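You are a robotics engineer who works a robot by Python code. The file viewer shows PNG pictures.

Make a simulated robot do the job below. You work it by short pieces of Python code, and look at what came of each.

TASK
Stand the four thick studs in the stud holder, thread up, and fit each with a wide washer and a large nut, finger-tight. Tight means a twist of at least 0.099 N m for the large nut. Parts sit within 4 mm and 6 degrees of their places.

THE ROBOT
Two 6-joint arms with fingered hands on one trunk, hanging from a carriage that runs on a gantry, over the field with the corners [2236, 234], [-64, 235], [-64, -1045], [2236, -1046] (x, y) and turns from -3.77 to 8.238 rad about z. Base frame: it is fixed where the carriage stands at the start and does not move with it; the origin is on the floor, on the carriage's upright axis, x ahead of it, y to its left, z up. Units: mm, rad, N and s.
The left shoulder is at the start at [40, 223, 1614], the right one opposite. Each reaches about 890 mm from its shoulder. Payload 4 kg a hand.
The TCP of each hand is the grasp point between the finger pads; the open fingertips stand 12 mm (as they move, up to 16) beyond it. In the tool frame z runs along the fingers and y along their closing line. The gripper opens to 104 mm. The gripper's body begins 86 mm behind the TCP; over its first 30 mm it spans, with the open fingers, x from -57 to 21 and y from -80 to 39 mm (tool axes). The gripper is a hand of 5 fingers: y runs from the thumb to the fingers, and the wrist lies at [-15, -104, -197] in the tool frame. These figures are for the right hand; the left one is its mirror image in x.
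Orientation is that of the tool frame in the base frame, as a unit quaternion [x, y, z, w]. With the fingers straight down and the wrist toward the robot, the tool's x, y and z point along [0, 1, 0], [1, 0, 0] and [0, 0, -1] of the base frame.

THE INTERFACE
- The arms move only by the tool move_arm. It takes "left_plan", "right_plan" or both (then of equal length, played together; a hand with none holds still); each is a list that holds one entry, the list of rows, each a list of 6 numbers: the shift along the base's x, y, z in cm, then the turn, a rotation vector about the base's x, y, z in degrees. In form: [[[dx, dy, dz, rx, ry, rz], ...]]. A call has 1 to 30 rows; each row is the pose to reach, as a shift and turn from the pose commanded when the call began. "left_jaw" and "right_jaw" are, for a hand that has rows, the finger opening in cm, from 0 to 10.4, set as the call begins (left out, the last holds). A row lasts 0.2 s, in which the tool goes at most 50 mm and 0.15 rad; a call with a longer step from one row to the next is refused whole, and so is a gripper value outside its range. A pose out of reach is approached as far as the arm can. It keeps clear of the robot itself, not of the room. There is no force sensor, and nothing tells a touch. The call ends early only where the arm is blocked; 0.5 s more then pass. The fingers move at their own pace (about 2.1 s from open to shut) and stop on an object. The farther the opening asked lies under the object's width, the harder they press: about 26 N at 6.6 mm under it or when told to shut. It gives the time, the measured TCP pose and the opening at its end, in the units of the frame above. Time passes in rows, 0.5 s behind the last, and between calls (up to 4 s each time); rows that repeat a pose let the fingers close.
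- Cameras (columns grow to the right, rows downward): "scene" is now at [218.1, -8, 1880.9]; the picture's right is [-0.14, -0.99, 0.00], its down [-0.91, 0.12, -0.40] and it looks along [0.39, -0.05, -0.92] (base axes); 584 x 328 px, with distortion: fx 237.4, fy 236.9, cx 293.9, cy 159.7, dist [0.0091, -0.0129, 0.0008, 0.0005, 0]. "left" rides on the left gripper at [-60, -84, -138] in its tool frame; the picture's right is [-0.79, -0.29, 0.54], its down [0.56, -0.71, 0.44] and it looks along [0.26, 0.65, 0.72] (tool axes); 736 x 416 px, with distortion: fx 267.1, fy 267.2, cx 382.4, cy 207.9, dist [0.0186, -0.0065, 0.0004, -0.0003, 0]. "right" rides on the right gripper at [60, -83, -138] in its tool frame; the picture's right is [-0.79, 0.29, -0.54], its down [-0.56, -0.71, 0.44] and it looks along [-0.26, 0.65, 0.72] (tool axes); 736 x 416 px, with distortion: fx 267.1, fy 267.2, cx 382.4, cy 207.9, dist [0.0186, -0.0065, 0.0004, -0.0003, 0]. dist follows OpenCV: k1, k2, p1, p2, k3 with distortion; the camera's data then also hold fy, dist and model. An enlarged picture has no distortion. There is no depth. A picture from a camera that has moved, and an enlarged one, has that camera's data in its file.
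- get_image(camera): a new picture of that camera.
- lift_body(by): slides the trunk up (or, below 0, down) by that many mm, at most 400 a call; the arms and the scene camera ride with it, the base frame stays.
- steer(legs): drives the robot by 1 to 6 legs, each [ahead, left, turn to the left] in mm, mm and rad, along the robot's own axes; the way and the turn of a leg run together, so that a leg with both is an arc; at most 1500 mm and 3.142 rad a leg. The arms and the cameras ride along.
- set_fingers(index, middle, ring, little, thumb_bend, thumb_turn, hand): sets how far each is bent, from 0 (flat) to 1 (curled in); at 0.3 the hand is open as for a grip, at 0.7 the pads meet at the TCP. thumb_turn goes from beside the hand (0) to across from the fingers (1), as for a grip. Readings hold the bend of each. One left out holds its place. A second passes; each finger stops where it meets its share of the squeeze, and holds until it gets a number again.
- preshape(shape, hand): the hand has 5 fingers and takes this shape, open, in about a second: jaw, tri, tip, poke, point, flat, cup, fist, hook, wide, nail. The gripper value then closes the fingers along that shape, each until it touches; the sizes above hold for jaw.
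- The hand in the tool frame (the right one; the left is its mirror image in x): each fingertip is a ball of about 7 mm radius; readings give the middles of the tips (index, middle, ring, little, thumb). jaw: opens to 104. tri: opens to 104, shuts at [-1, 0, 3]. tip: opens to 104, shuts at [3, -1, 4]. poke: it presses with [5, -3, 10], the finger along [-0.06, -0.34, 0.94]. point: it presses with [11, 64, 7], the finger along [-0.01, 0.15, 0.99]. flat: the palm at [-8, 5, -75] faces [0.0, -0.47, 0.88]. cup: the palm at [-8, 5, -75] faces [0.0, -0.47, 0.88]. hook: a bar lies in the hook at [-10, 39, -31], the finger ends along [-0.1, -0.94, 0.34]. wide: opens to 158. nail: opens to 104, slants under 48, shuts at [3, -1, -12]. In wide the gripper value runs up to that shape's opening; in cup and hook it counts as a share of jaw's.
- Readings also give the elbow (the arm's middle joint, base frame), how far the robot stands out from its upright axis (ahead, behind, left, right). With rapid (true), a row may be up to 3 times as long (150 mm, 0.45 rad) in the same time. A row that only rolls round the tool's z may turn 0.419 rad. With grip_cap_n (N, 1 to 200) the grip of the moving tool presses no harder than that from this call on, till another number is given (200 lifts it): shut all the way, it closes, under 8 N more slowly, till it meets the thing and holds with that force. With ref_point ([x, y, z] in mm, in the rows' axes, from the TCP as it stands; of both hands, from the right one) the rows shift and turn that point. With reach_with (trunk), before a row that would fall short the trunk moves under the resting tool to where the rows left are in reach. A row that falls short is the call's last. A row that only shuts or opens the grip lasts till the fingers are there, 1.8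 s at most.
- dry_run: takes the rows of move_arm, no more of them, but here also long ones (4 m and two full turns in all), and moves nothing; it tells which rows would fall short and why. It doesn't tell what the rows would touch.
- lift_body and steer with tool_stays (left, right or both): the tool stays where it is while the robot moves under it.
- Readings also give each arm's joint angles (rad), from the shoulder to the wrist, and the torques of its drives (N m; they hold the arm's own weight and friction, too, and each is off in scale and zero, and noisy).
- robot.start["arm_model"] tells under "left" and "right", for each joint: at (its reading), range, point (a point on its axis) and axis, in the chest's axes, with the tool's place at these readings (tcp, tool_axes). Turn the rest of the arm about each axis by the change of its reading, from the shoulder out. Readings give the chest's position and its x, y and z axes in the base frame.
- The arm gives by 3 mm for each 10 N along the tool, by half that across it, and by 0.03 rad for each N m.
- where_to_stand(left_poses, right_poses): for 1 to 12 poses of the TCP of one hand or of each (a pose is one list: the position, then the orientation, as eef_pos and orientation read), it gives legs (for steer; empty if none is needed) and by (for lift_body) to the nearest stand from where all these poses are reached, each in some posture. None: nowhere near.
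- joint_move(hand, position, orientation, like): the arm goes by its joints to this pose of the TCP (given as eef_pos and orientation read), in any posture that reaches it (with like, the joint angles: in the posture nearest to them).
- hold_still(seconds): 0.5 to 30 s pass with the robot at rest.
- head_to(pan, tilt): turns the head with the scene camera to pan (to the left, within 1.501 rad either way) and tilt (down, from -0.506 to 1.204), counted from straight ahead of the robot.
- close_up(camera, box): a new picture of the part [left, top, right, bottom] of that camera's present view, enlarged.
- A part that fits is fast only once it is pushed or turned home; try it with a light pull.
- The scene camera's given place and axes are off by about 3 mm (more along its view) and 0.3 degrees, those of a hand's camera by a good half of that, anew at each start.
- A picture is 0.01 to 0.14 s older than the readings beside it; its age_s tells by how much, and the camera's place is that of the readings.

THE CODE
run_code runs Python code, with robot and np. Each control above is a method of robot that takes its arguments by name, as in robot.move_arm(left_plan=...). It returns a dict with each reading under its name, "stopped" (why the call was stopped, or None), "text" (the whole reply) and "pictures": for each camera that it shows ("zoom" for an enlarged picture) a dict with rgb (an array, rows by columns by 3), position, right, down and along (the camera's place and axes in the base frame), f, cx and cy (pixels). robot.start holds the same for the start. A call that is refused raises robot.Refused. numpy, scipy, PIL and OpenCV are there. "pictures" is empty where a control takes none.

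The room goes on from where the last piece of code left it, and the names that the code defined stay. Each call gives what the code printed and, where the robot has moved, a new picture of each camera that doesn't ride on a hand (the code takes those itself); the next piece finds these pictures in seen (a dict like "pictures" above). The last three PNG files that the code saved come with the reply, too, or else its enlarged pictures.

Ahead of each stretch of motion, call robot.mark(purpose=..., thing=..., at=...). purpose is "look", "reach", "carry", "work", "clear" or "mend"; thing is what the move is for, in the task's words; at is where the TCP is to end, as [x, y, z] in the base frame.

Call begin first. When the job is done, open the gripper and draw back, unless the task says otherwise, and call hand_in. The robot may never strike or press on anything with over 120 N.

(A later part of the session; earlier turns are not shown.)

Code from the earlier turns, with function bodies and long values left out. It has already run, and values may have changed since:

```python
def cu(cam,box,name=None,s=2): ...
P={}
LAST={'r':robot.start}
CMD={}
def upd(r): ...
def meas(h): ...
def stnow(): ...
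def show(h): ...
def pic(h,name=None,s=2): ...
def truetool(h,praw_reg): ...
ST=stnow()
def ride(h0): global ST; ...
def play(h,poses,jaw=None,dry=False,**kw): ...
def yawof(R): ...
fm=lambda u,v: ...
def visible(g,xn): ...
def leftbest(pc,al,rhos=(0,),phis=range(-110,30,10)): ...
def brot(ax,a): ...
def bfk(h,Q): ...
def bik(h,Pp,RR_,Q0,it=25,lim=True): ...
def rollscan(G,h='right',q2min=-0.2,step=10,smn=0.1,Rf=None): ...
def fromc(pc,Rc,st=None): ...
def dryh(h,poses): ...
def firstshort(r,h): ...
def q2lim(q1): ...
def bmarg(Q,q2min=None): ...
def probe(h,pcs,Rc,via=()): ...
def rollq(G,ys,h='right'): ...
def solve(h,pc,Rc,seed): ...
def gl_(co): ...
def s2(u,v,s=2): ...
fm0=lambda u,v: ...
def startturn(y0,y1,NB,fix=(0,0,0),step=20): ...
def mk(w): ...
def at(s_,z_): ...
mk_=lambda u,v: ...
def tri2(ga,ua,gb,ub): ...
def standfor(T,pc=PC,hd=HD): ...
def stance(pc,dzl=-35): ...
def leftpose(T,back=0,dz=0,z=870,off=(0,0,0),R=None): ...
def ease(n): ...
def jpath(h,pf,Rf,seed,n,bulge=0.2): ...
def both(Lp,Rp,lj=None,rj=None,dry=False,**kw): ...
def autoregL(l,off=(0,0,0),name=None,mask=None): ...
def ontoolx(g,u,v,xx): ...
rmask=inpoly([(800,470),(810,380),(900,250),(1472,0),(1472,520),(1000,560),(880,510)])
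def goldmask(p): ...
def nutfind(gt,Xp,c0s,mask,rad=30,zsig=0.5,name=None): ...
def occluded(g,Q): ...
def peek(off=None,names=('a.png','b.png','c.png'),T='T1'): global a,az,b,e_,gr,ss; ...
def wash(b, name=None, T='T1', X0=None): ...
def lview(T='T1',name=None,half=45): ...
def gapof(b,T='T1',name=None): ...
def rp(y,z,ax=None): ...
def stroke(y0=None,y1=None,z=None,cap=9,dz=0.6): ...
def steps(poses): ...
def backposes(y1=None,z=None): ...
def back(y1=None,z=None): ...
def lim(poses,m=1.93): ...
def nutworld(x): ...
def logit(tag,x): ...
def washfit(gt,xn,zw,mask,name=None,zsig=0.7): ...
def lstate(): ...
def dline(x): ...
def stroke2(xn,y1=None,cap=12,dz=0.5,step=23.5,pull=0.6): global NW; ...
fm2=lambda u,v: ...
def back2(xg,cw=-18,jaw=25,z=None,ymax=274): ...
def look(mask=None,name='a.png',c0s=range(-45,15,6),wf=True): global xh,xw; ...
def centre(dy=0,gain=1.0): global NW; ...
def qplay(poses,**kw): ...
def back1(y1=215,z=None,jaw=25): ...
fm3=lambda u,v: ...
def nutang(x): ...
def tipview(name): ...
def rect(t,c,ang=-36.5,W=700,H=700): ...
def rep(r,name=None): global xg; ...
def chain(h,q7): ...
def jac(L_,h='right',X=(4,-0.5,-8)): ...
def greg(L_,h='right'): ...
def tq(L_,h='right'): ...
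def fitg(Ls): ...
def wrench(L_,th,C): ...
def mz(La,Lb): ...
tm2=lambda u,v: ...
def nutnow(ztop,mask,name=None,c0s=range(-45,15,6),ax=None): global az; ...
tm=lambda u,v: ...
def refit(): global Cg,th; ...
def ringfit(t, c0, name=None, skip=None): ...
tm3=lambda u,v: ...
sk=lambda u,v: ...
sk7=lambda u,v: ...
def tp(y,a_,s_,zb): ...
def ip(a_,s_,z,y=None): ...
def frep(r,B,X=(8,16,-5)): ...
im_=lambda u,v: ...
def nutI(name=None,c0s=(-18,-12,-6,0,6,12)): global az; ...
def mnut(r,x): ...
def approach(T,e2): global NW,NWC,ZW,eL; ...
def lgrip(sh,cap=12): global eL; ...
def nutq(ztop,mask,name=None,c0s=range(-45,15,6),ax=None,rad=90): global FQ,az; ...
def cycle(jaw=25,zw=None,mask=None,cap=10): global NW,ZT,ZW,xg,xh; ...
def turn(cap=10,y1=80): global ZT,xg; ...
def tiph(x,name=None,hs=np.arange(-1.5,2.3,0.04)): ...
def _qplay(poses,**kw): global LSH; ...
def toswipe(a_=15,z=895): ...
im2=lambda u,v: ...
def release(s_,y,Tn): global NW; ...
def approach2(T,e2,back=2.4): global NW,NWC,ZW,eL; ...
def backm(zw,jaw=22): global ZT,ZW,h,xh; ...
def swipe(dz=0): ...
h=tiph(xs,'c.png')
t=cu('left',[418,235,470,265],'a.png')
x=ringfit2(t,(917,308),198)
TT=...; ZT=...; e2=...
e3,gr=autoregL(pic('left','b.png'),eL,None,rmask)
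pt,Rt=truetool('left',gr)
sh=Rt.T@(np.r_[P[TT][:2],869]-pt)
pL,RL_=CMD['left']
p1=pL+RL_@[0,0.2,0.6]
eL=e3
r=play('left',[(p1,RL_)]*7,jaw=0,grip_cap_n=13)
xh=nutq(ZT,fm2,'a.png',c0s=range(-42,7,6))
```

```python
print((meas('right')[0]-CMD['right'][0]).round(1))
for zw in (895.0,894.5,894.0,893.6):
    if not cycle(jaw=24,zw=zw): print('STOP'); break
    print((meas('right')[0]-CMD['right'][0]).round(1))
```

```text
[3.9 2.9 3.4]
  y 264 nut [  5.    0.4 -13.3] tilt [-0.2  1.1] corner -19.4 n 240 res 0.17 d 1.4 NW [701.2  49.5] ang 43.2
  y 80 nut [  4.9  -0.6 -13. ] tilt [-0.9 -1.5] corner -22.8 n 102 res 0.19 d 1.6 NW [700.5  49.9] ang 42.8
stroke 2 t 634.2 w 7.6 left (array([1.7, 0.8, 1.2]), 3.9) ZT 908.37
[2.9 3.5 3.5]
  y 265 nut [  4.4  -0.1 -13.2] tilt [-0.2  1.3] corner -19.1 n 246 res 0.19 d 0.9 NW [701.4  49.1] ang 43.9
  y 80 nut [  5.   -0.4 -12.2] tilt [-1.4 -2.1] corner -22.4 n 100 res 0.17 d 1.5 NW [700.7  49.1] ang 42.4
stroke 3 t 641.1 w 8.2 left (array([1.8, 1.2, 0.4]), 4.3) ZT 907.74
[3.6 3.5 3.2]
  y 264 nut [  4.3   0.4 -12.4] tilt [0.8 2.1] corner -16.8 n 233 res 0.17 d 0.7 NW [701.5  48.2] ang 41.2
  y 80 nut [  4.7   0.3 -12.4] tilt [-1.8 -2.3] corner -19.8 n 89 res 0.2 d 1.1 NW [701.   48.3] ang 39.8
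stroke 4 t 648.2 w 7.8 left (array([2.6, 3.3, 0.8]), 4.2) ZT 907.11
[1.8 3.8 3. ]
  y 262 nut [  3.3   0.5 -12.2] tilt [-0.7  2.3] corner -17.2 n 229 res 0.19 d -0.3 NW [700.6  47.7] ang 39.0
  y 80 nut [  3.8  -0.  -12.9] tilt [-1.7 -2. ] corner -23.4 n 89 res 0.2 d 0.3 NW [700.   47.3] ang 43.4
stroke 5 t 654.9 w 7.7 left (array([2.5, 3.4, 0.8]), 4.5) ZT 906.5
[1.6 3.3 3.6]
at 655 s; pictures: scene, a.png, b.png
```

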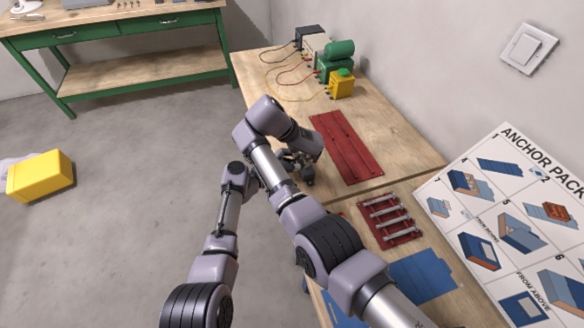

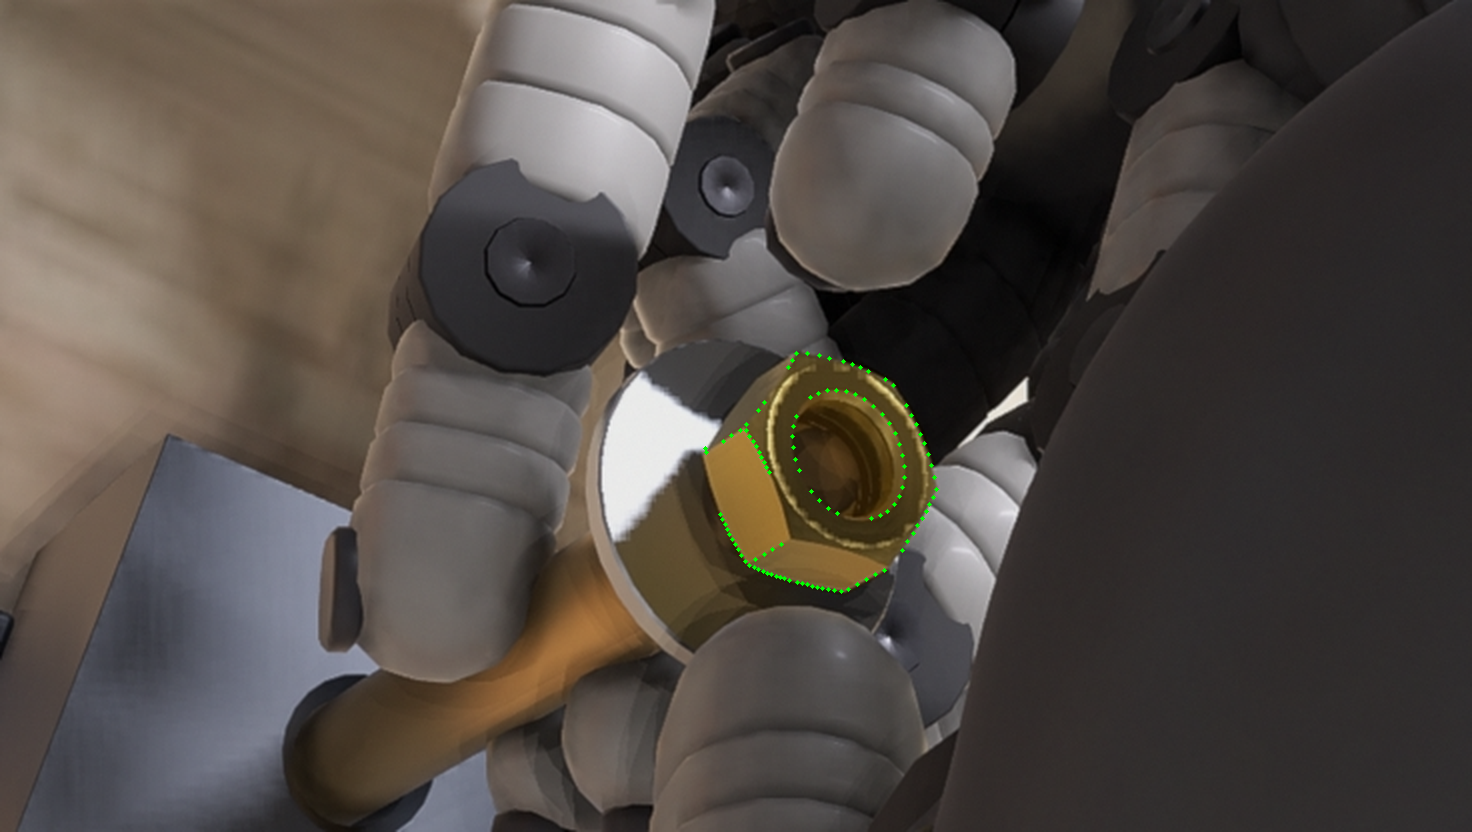

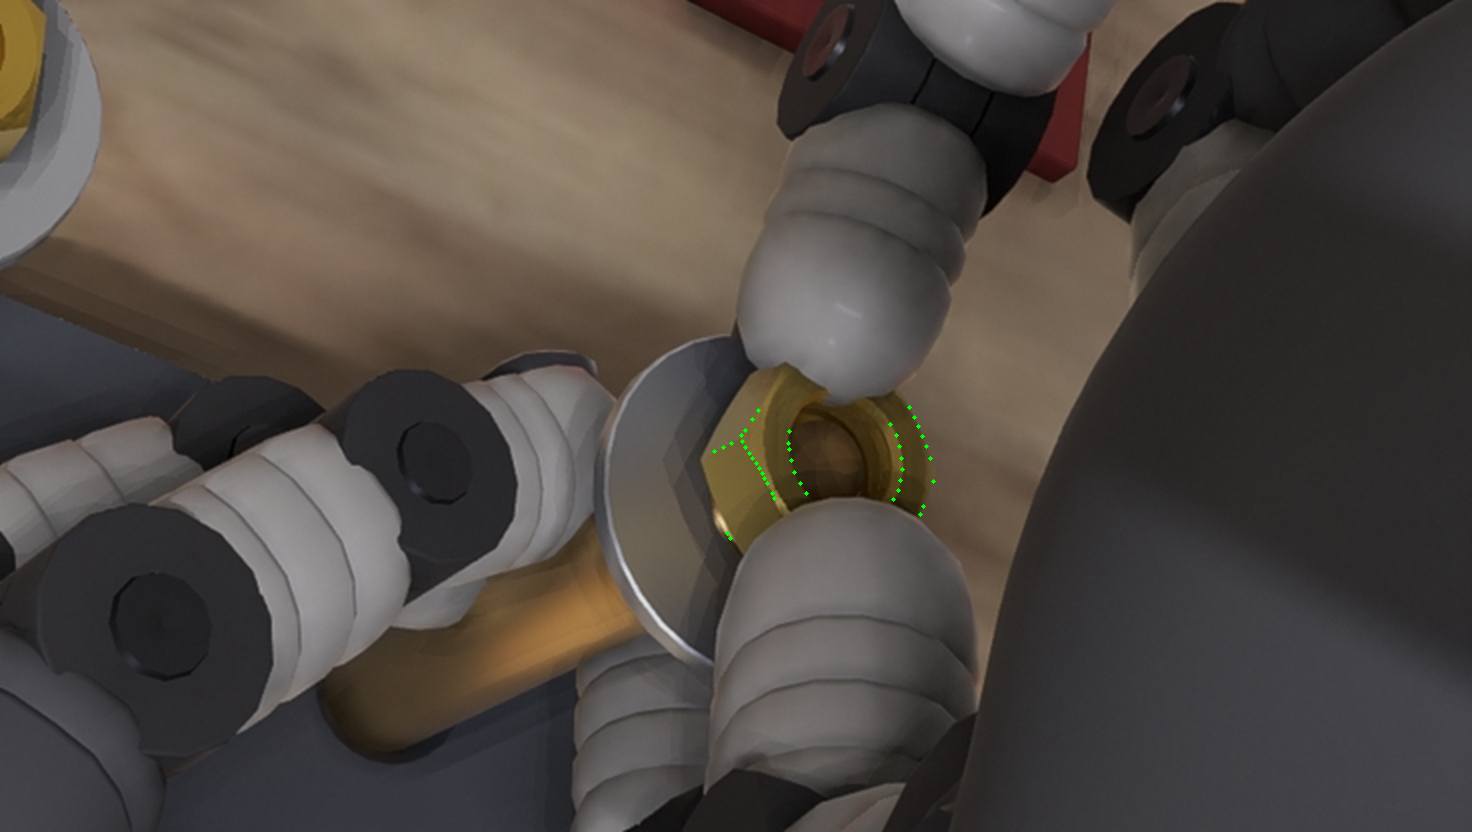

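```python
for zw in (893.5,893.3,893.1):
    if not cycle(jaw=23,zw=zw,mask=fm3): print('STOP'); break
    print((meas('right')[0]-CMD['right'][0]).round(1),LAST['r']['left_fingertips'][0],LAST['r']['left_fingertips'][4])
```

```text
y 265 nut [  4.3   0.3 -12.6] tilt [0.7 2.1] corner -15.3 n 216 res 0.19 d 0.7 NW [700.7  47. ] ang 40.8
  y 80 nut [  5.    0.3 -11.5] tilt [-1.7 -2.6] corner -19.1 n 89 res 0.23 d 1.3 NW [700.   47.1] ang 39.1
stroke 6 t 661.9 w 7.5 left (array([2.5, 3.7, 0.9]), 4.2) ZT 905.87
[2.  3.9 3.6] [-6.5, 7.9, 3.4] [0.1, -10.1, 3.0]
  y 261 nut [  3.9   0.6 -10.8] tilt [-0.2  2.4] corner -16.5 n 207 res 0.19 d 0.2 NW [700.4  46.4] ang 37.7
  y 80 nut [  3.1   1.  -10.5] tilt [-1.6 -2.5] corner -22.7 n 81 res 0.2 d -0.6 NW [701.3  46.7] ang 42.7
stroke 7 t 668.1 w 6.3 left (array([1.6, 2.4, 0.7]), 2.3) ZT 905.26
[1.7 5.8 5. ] [-6.2, 7.4, 2.8] [1.9, -10.7, 3.0]
  y 265 nut [  3.2  -0.3 -11. ] tilt [-0.1  2.4] corner -14.9 n 186 res 0.17 d -0.2 NW [699.4  46.2] ang 39.7
  y 80 nut [ 3.   0.  -9.3] tilt [-0.4 -2.6] corner -12.5 n 80 res 0.21 d -0.5 NW [699.6  46.5] ang 32.5
stroke 8 t 675.1 w 7.9 left (array([3.4, 3.1, 1.4]), 2.6) ZT 904.62
[2.1 6.1 4.9] [-5.7, 7.2, 2.5] [0.0, -9.4, 3.4]
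at 675 s; pictures: scene, a.png, b.png
```

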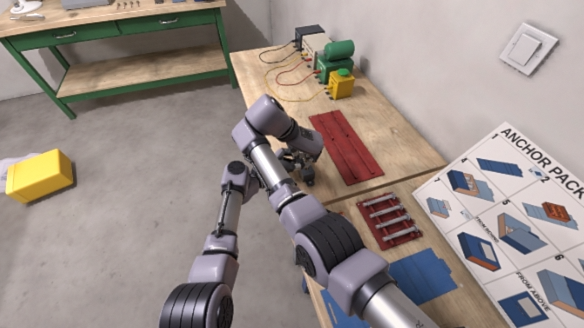

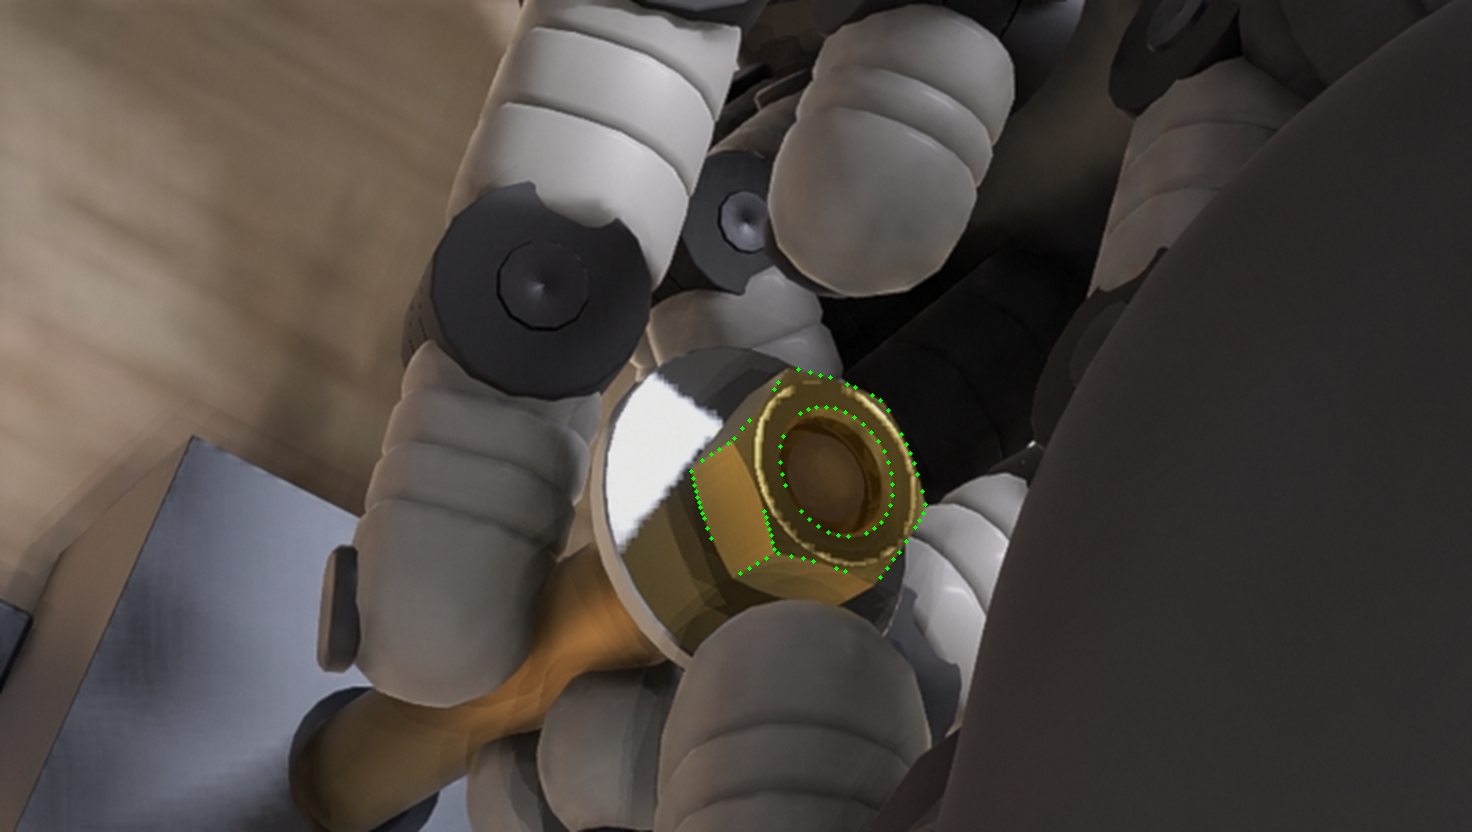

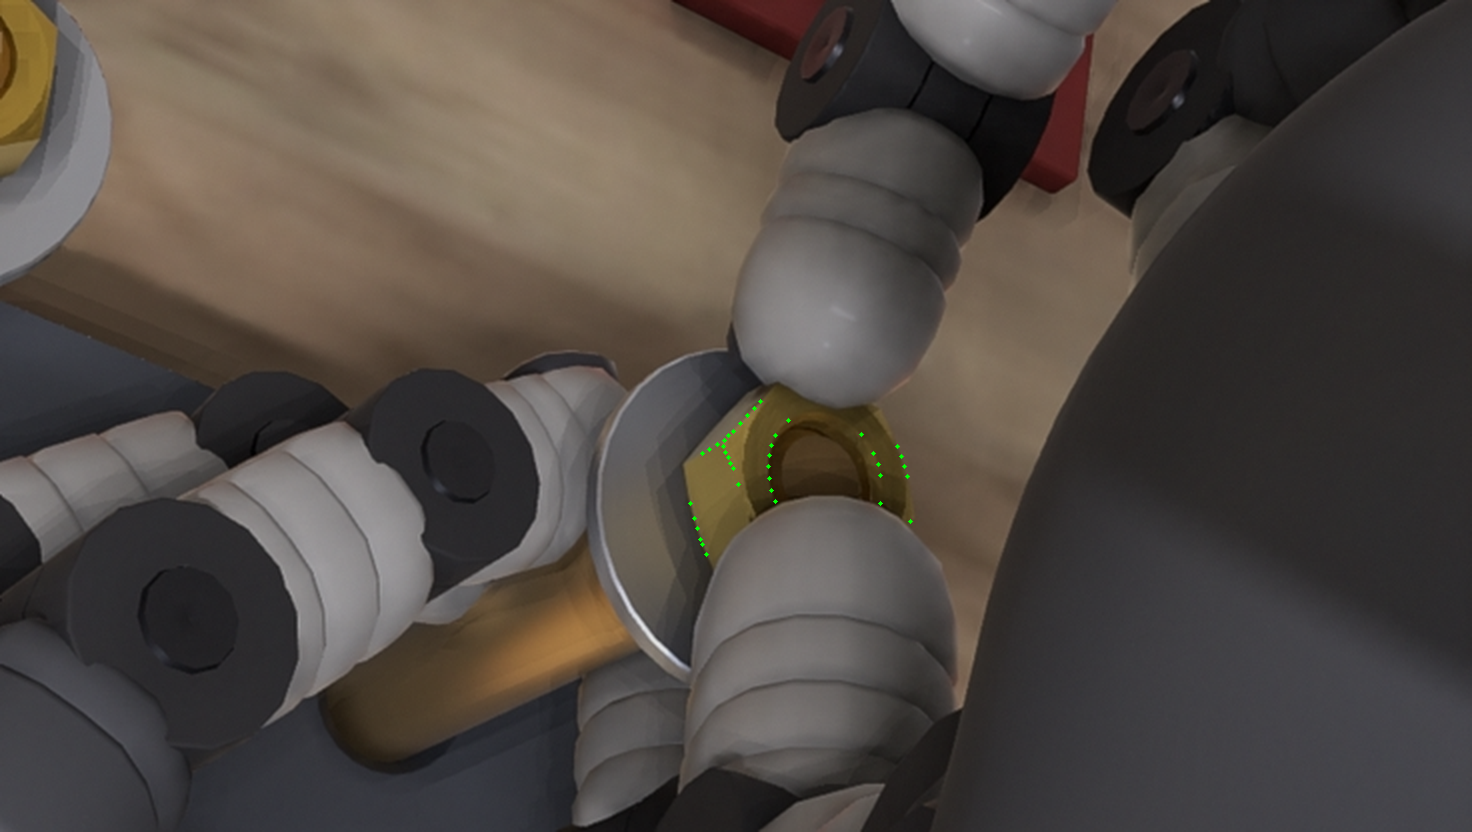

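```python
if backm(892.9,22):
    LSH=(0,0,-3.0); print(turn(cap=13))
```

```text
y 255 nut [  3.7  -0.3 -10.9] tilt [0.6 2.5] corner -16.5 n 199 res 0.18 d 0.3 NW [699.1  46.4] ang 31.0
678.9 [3.3 2.5 3.9] (array([3.6, 3.1, 1.5]), 2.8) [-6.4, 8.5, 3.0] [0.0, -9.4, 3.4]
  tip h -0.61 shift [ 0.   -0.04] k 0.968 n 115 res 0.24 -> ZT 904.81 model 904.62
  y 80 nut [ 3.3  0.3 -8.8] tilt [ 0.4 -2. ] corner -11.8 n 84 res 0.2 d -0.3 NW [699.6  47. ] ang 31.8
stroke 9 t 682.2 w 7.2 left (array([4.6, 5.7, 1.3]), 2.4) ZT 904.2
True
at 682 s; pictures: scene, a.png, c.png, b.png
```

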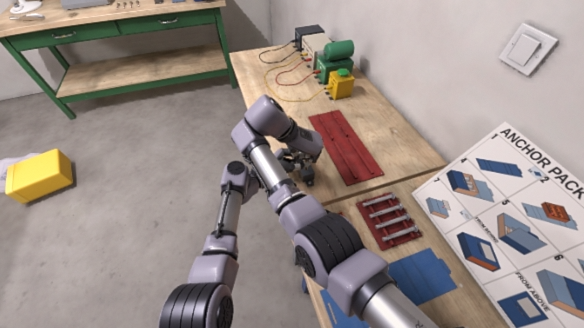

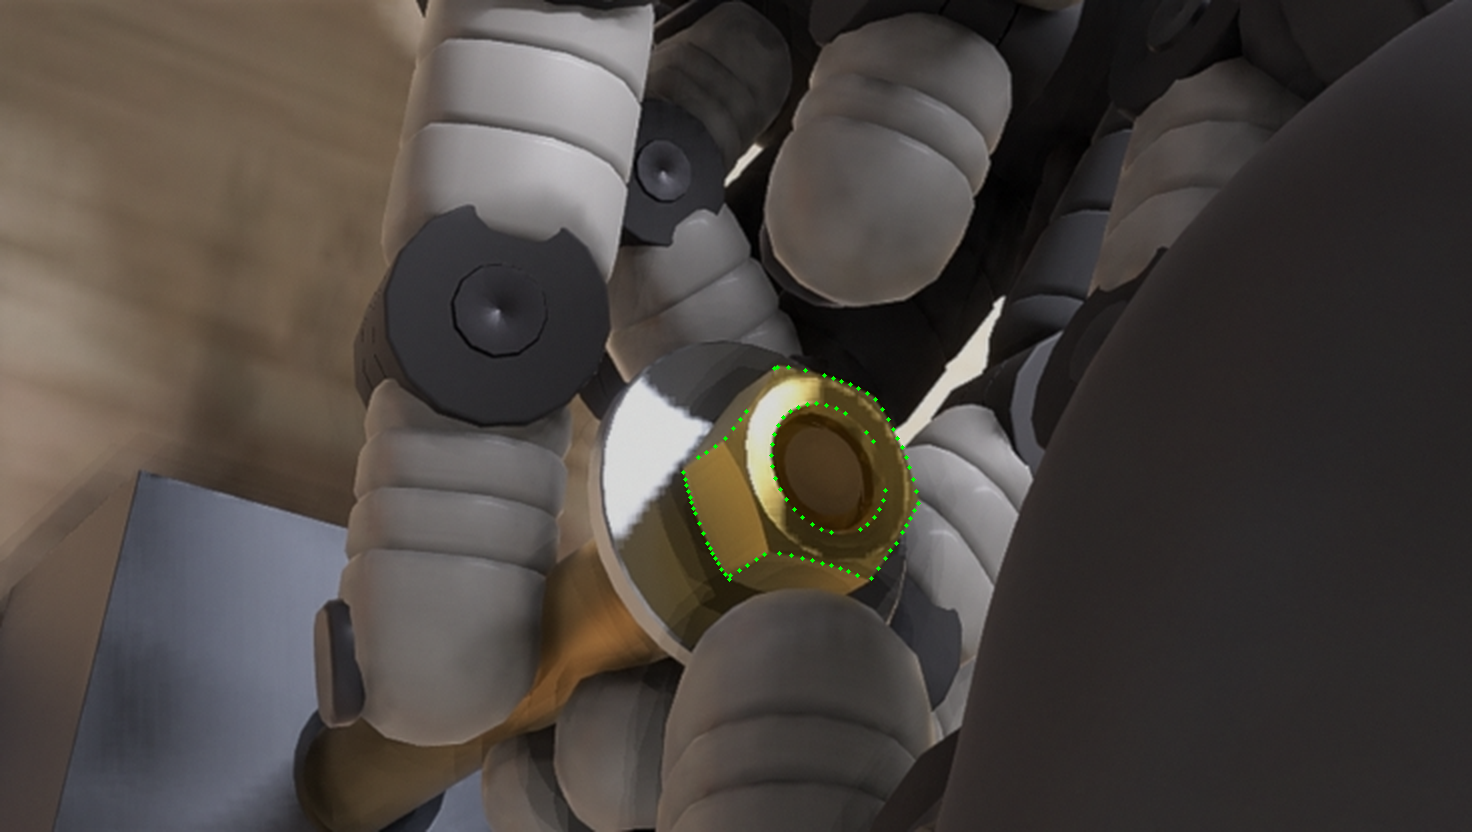

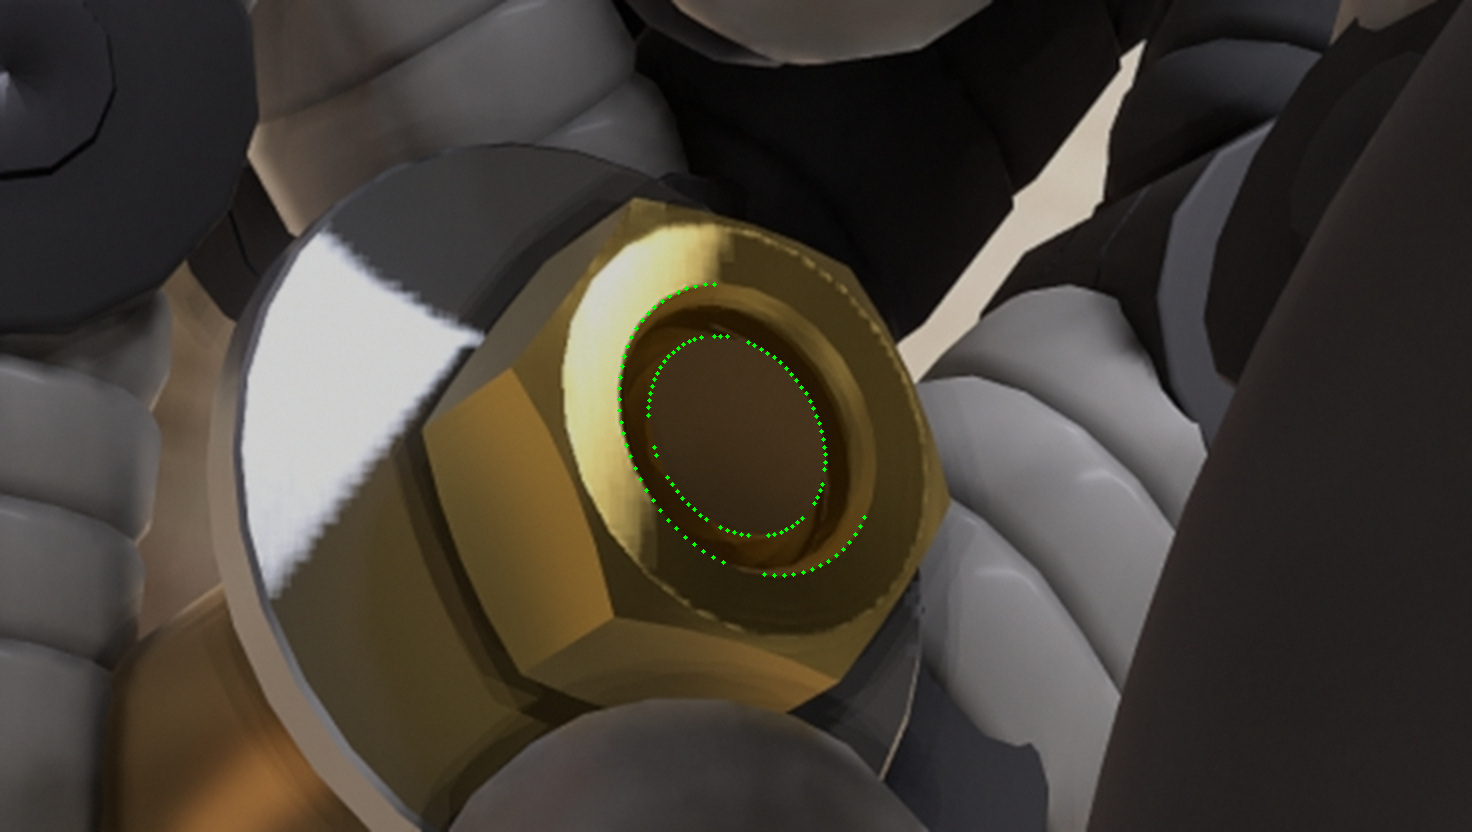

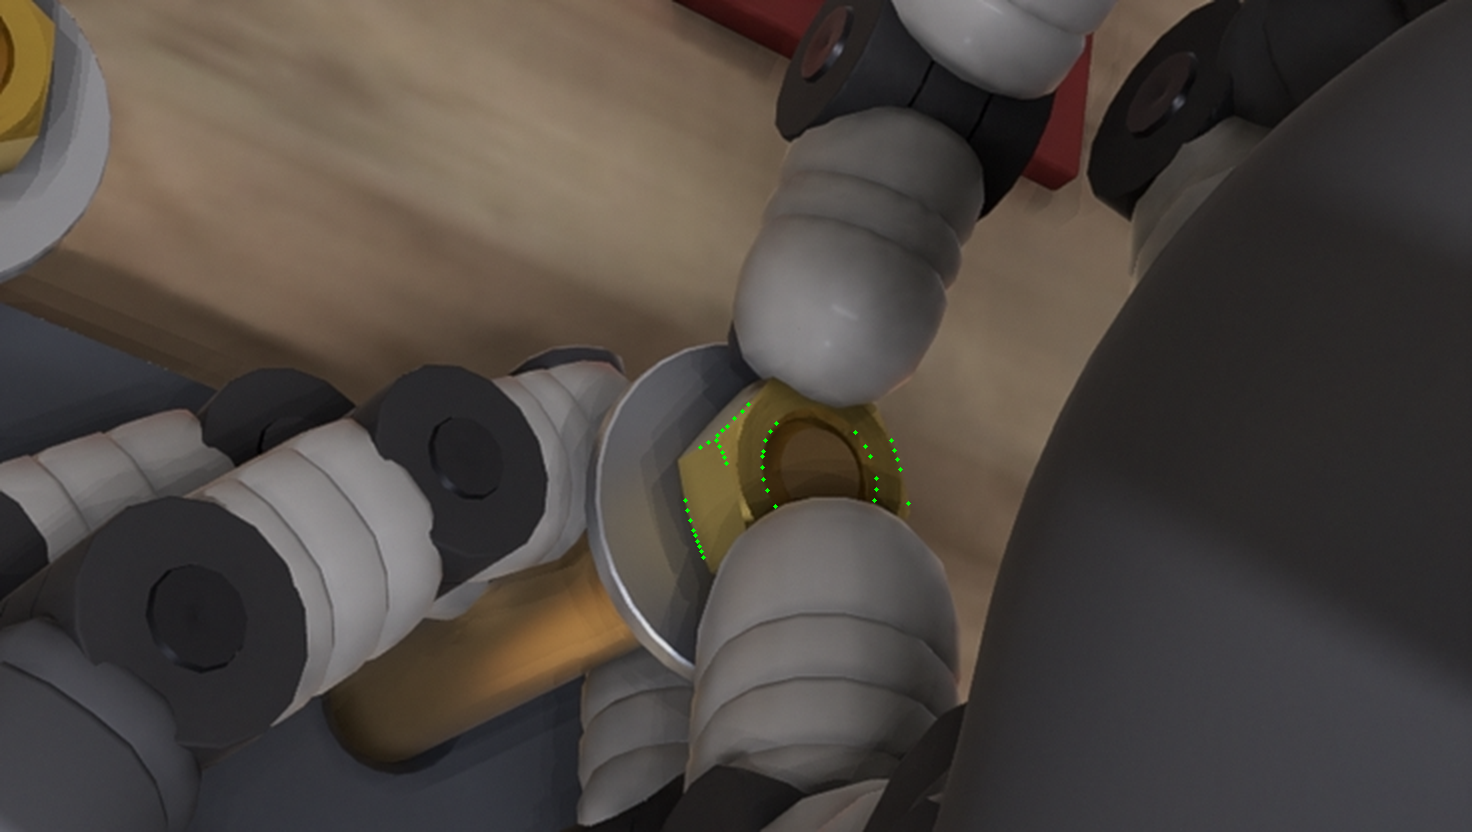

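```python
for zw in (892.8,892.7):
    if not backm(zw,21): print('check'); break
    if not turn(cap=13): print('STOP'); break
```

```text
y 254 nut [  4.   -0.4 -10.5] tilt [0.4 2.6] corner -17.6 n 191 res 0.19 d 0.6 NW [699.   46.5] ang 31.4
685.8 [2.5 3.1 3.2] (array([4.7, 5.6, 1.3]), 2.4) [-6.4, 8.5, 3.0] [-0.4, -8.2, 2.9]
  tip h 0.13 shift [ 0.04 -0.05] k 0.958 n 121 res 0.23 -> ZT 904.07 model 904.2
  y 80 nut [ 4.   0.9 -8.1] tilt [ 0.6 -2.1] corner -10.1 n 91 res 0.21 d 0.3 NW [699.2  47.8] ang 30.1
stroke 10 t 689.0 w 7.3 left (array([3.9, 5.8, 1.5]), 2.4) ZT 903.46
  y 252 nut [  4.3  -0.1 -10.2] tilt [0.2 2.4] corner -18.3 n 200 res 0.18 d 0.8 NW [699.1  46.3] ang 30.4
692.1 [2.9 2.4 2.7] (array([4.1, 5.8, 1.6]), 2.6) [-6.4, 8.5, 3.0] [-0.4, -8.2, 2.9]
  tip h 0.75 shift [ 0.02 -0.03] k 0.963 n 121 res 0.26 -> ZT 903.45 model 903.46
  y 80 nut [ 4.3 -0.2 -8.9] tilt [ 1.  -2.9] corner -9.8 n 95 res 0.21 d 0.8 NW [699.1  46.2] ang 29.8
stroke 11 t 695.2 w 7.3 left (array([ 3.6,  6.6, -0.1]), 3.4) ZT 902.85
at 695 s; pictures: scene, a.png, c.png, b.png
```

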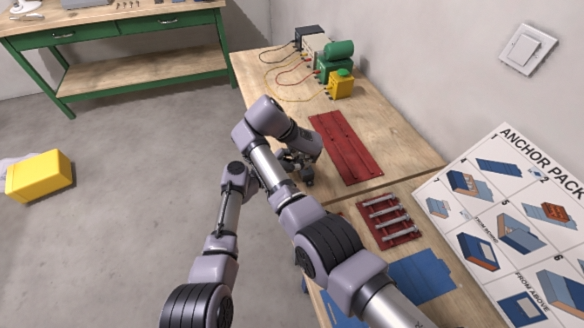

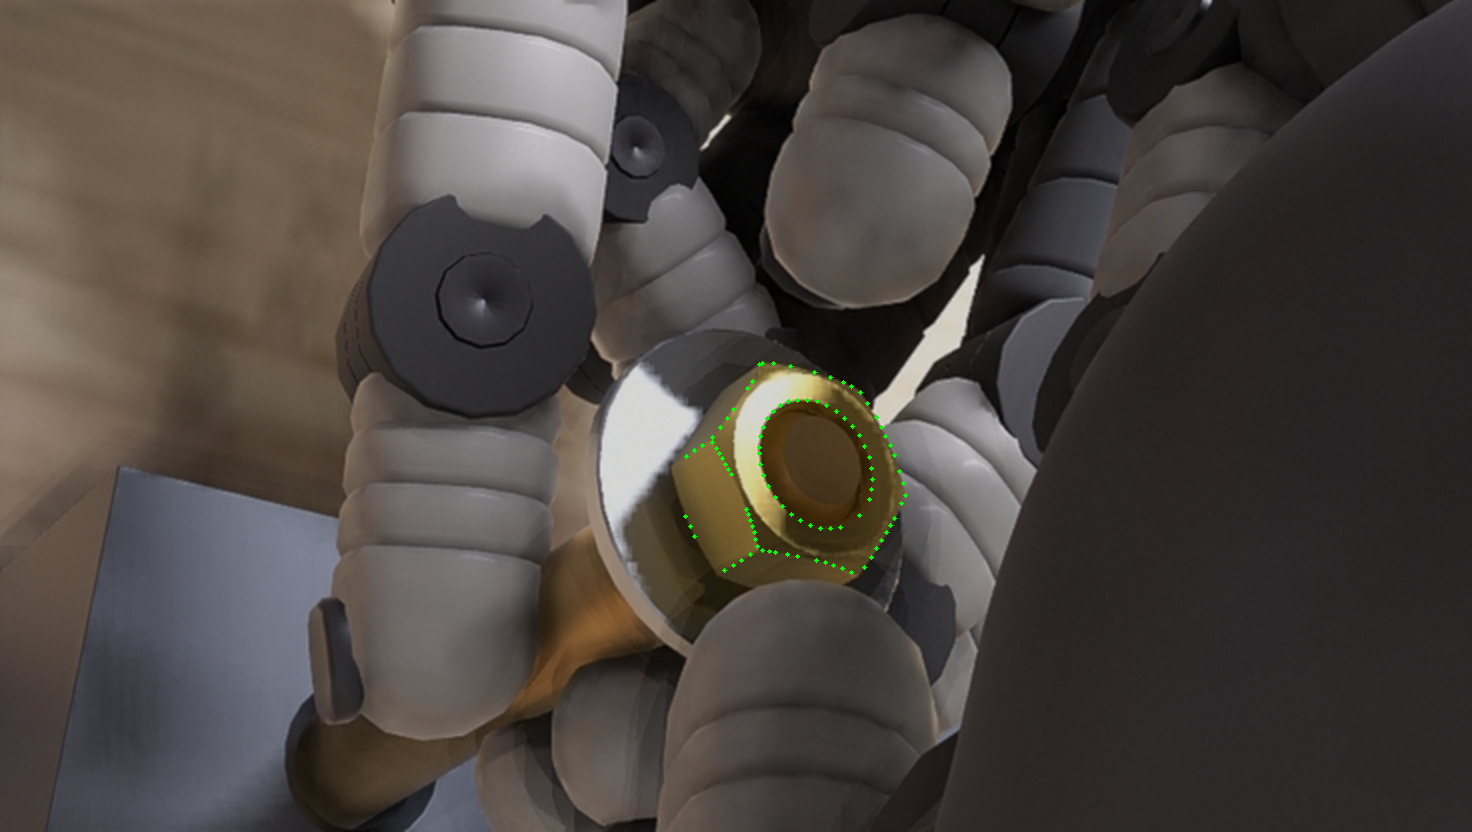

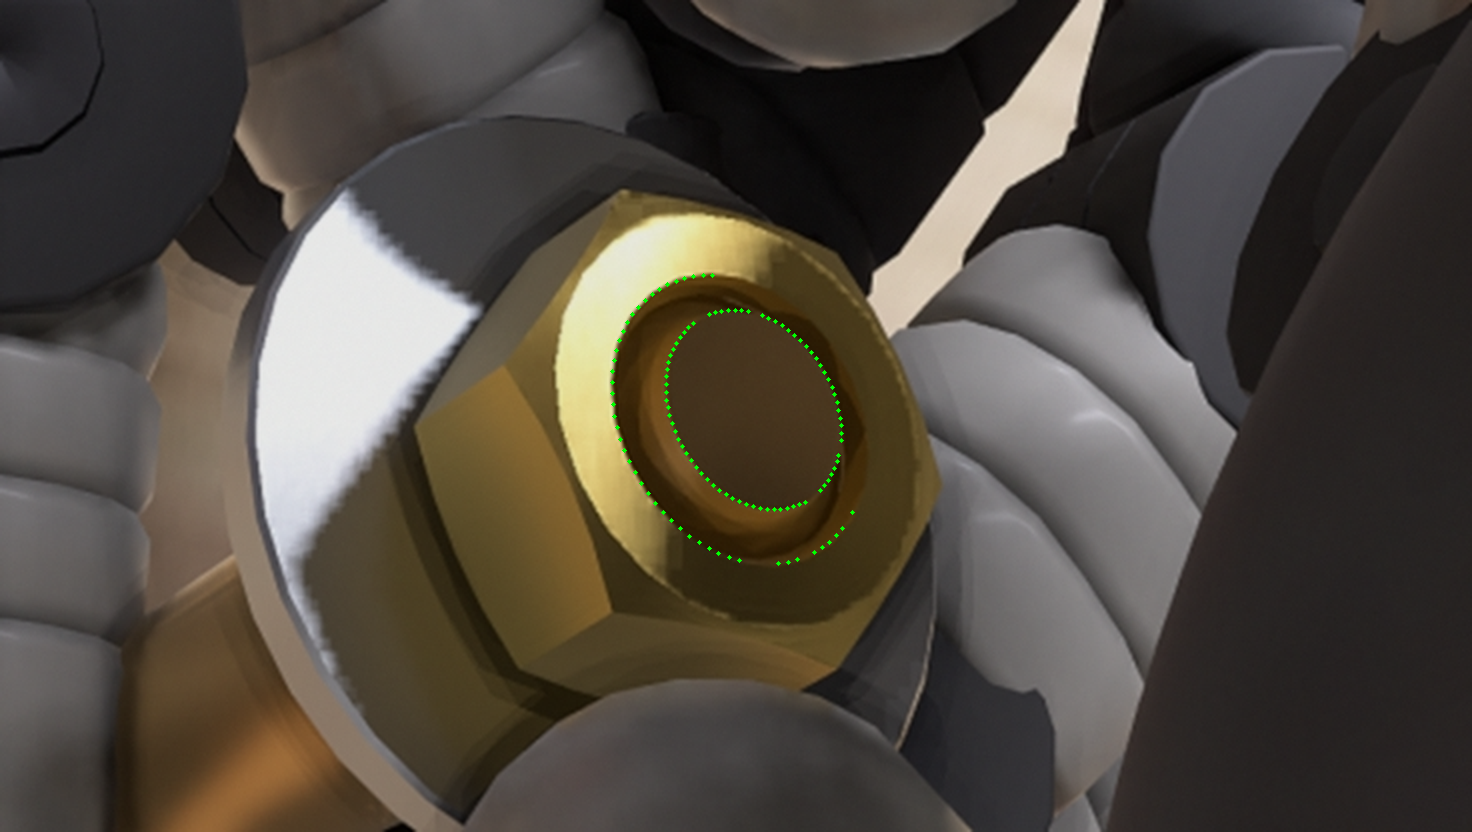

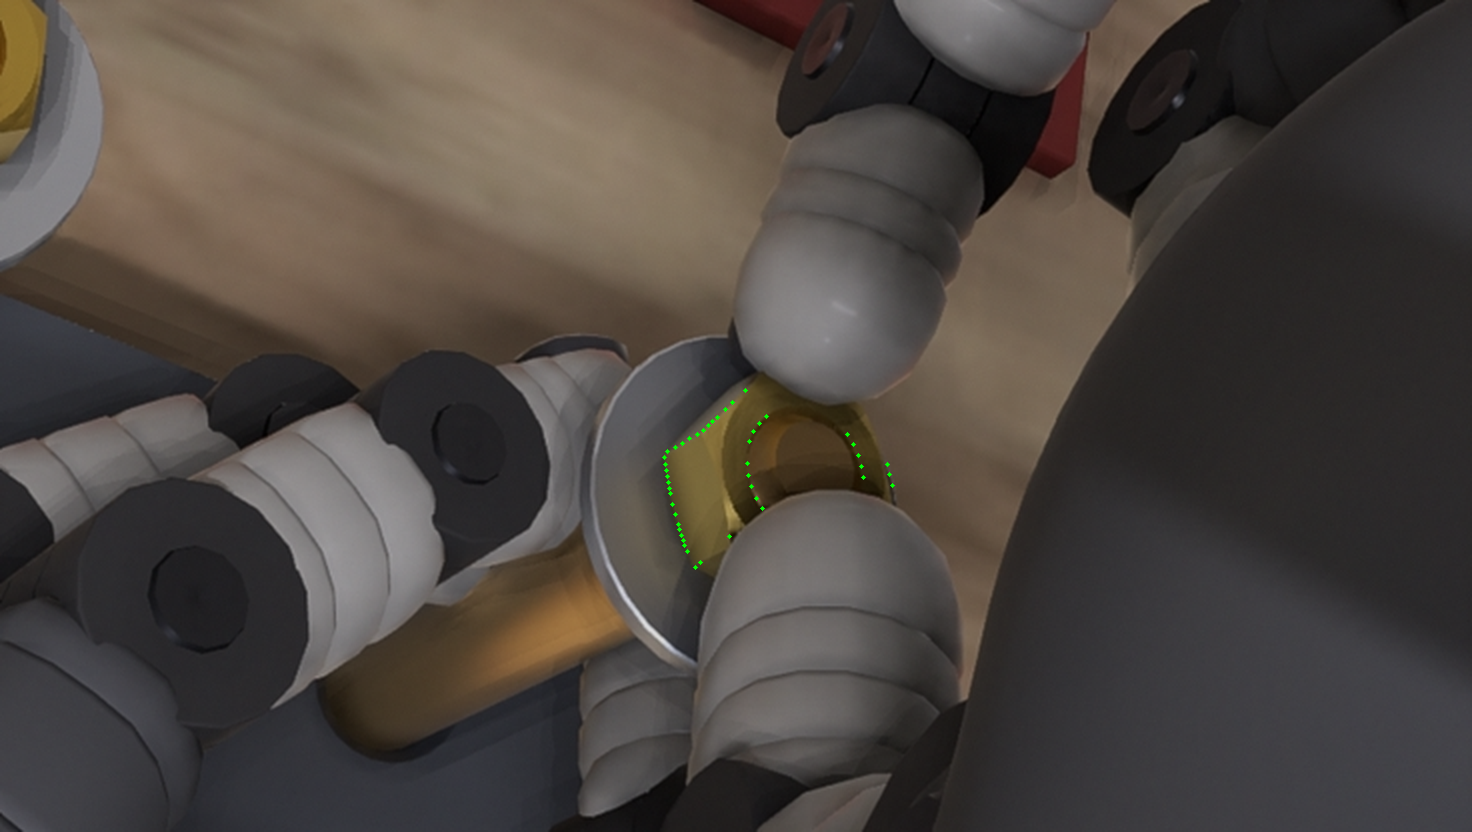

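```python
if backm(892.7,21):
    robot.mark(purpose='work',thing='large nut, tighten it',at=[700,48,892])
    y0=yawof(CMD['right'][1])%360; xn=xh.copy(); xn[0]=(xh[0]+4.0)/2; a0=nutang(xh); need=(1.85-h)/0.648*180; tot=max(need+14,a0+120-16); print('need',need,'turn',tot); ZT=902.4
    LSH=(0,0,0); r=stroke2(xn,y0-tot-6,cap=26,pull=0,dz=0.6,step=12.5); print(r['t'],r['right_gripper_width'],lstate(),(meas('right')[0]-CMD['right'][0]).round(1))
    xg=nutq(ZT,fm,'b.png',c0s=range(-58,2,6)); print(mnut(r,xg))
    t=cu('left',[396,208,466,248],'a.png')
```

```text
y 252 nut [ 5.  -0.8 -8.3] tilt [0.9 2.2] corner -17.8 n 183 res 0.19 d 1.7 NW [700.1  46.5] ang 29.6
698.3 [3.  2.2 3.1] (array([4.7, 7.2, 1.4]), 3.7) [-6.0, 6.8, 3.9] [1.1, -8.6, 1.5]
  tip h 1.4 shift [ 0.03 -0.05] k 0.962 n 127 res 0.22 -> ZT 902.8 model 902.85
need 125.79598706109836 turn 139.79598706109834
702.2 6.3 (array([5.2, 8.2, 0.7]), 2.9) [1.3 5.1 4.1]
  y 106 nut [  3.8  -1.5 -10.1] tilt [1.4 3.9] corner -6.4 n 83 res 0.24 d 0.7 NW [700.5  46.1] ang 52.5
[-4.69 -2.64  0.86  0.06  0.01  0.09]
at 702 s; pictures: scene, c.png, b.png, a.png
```

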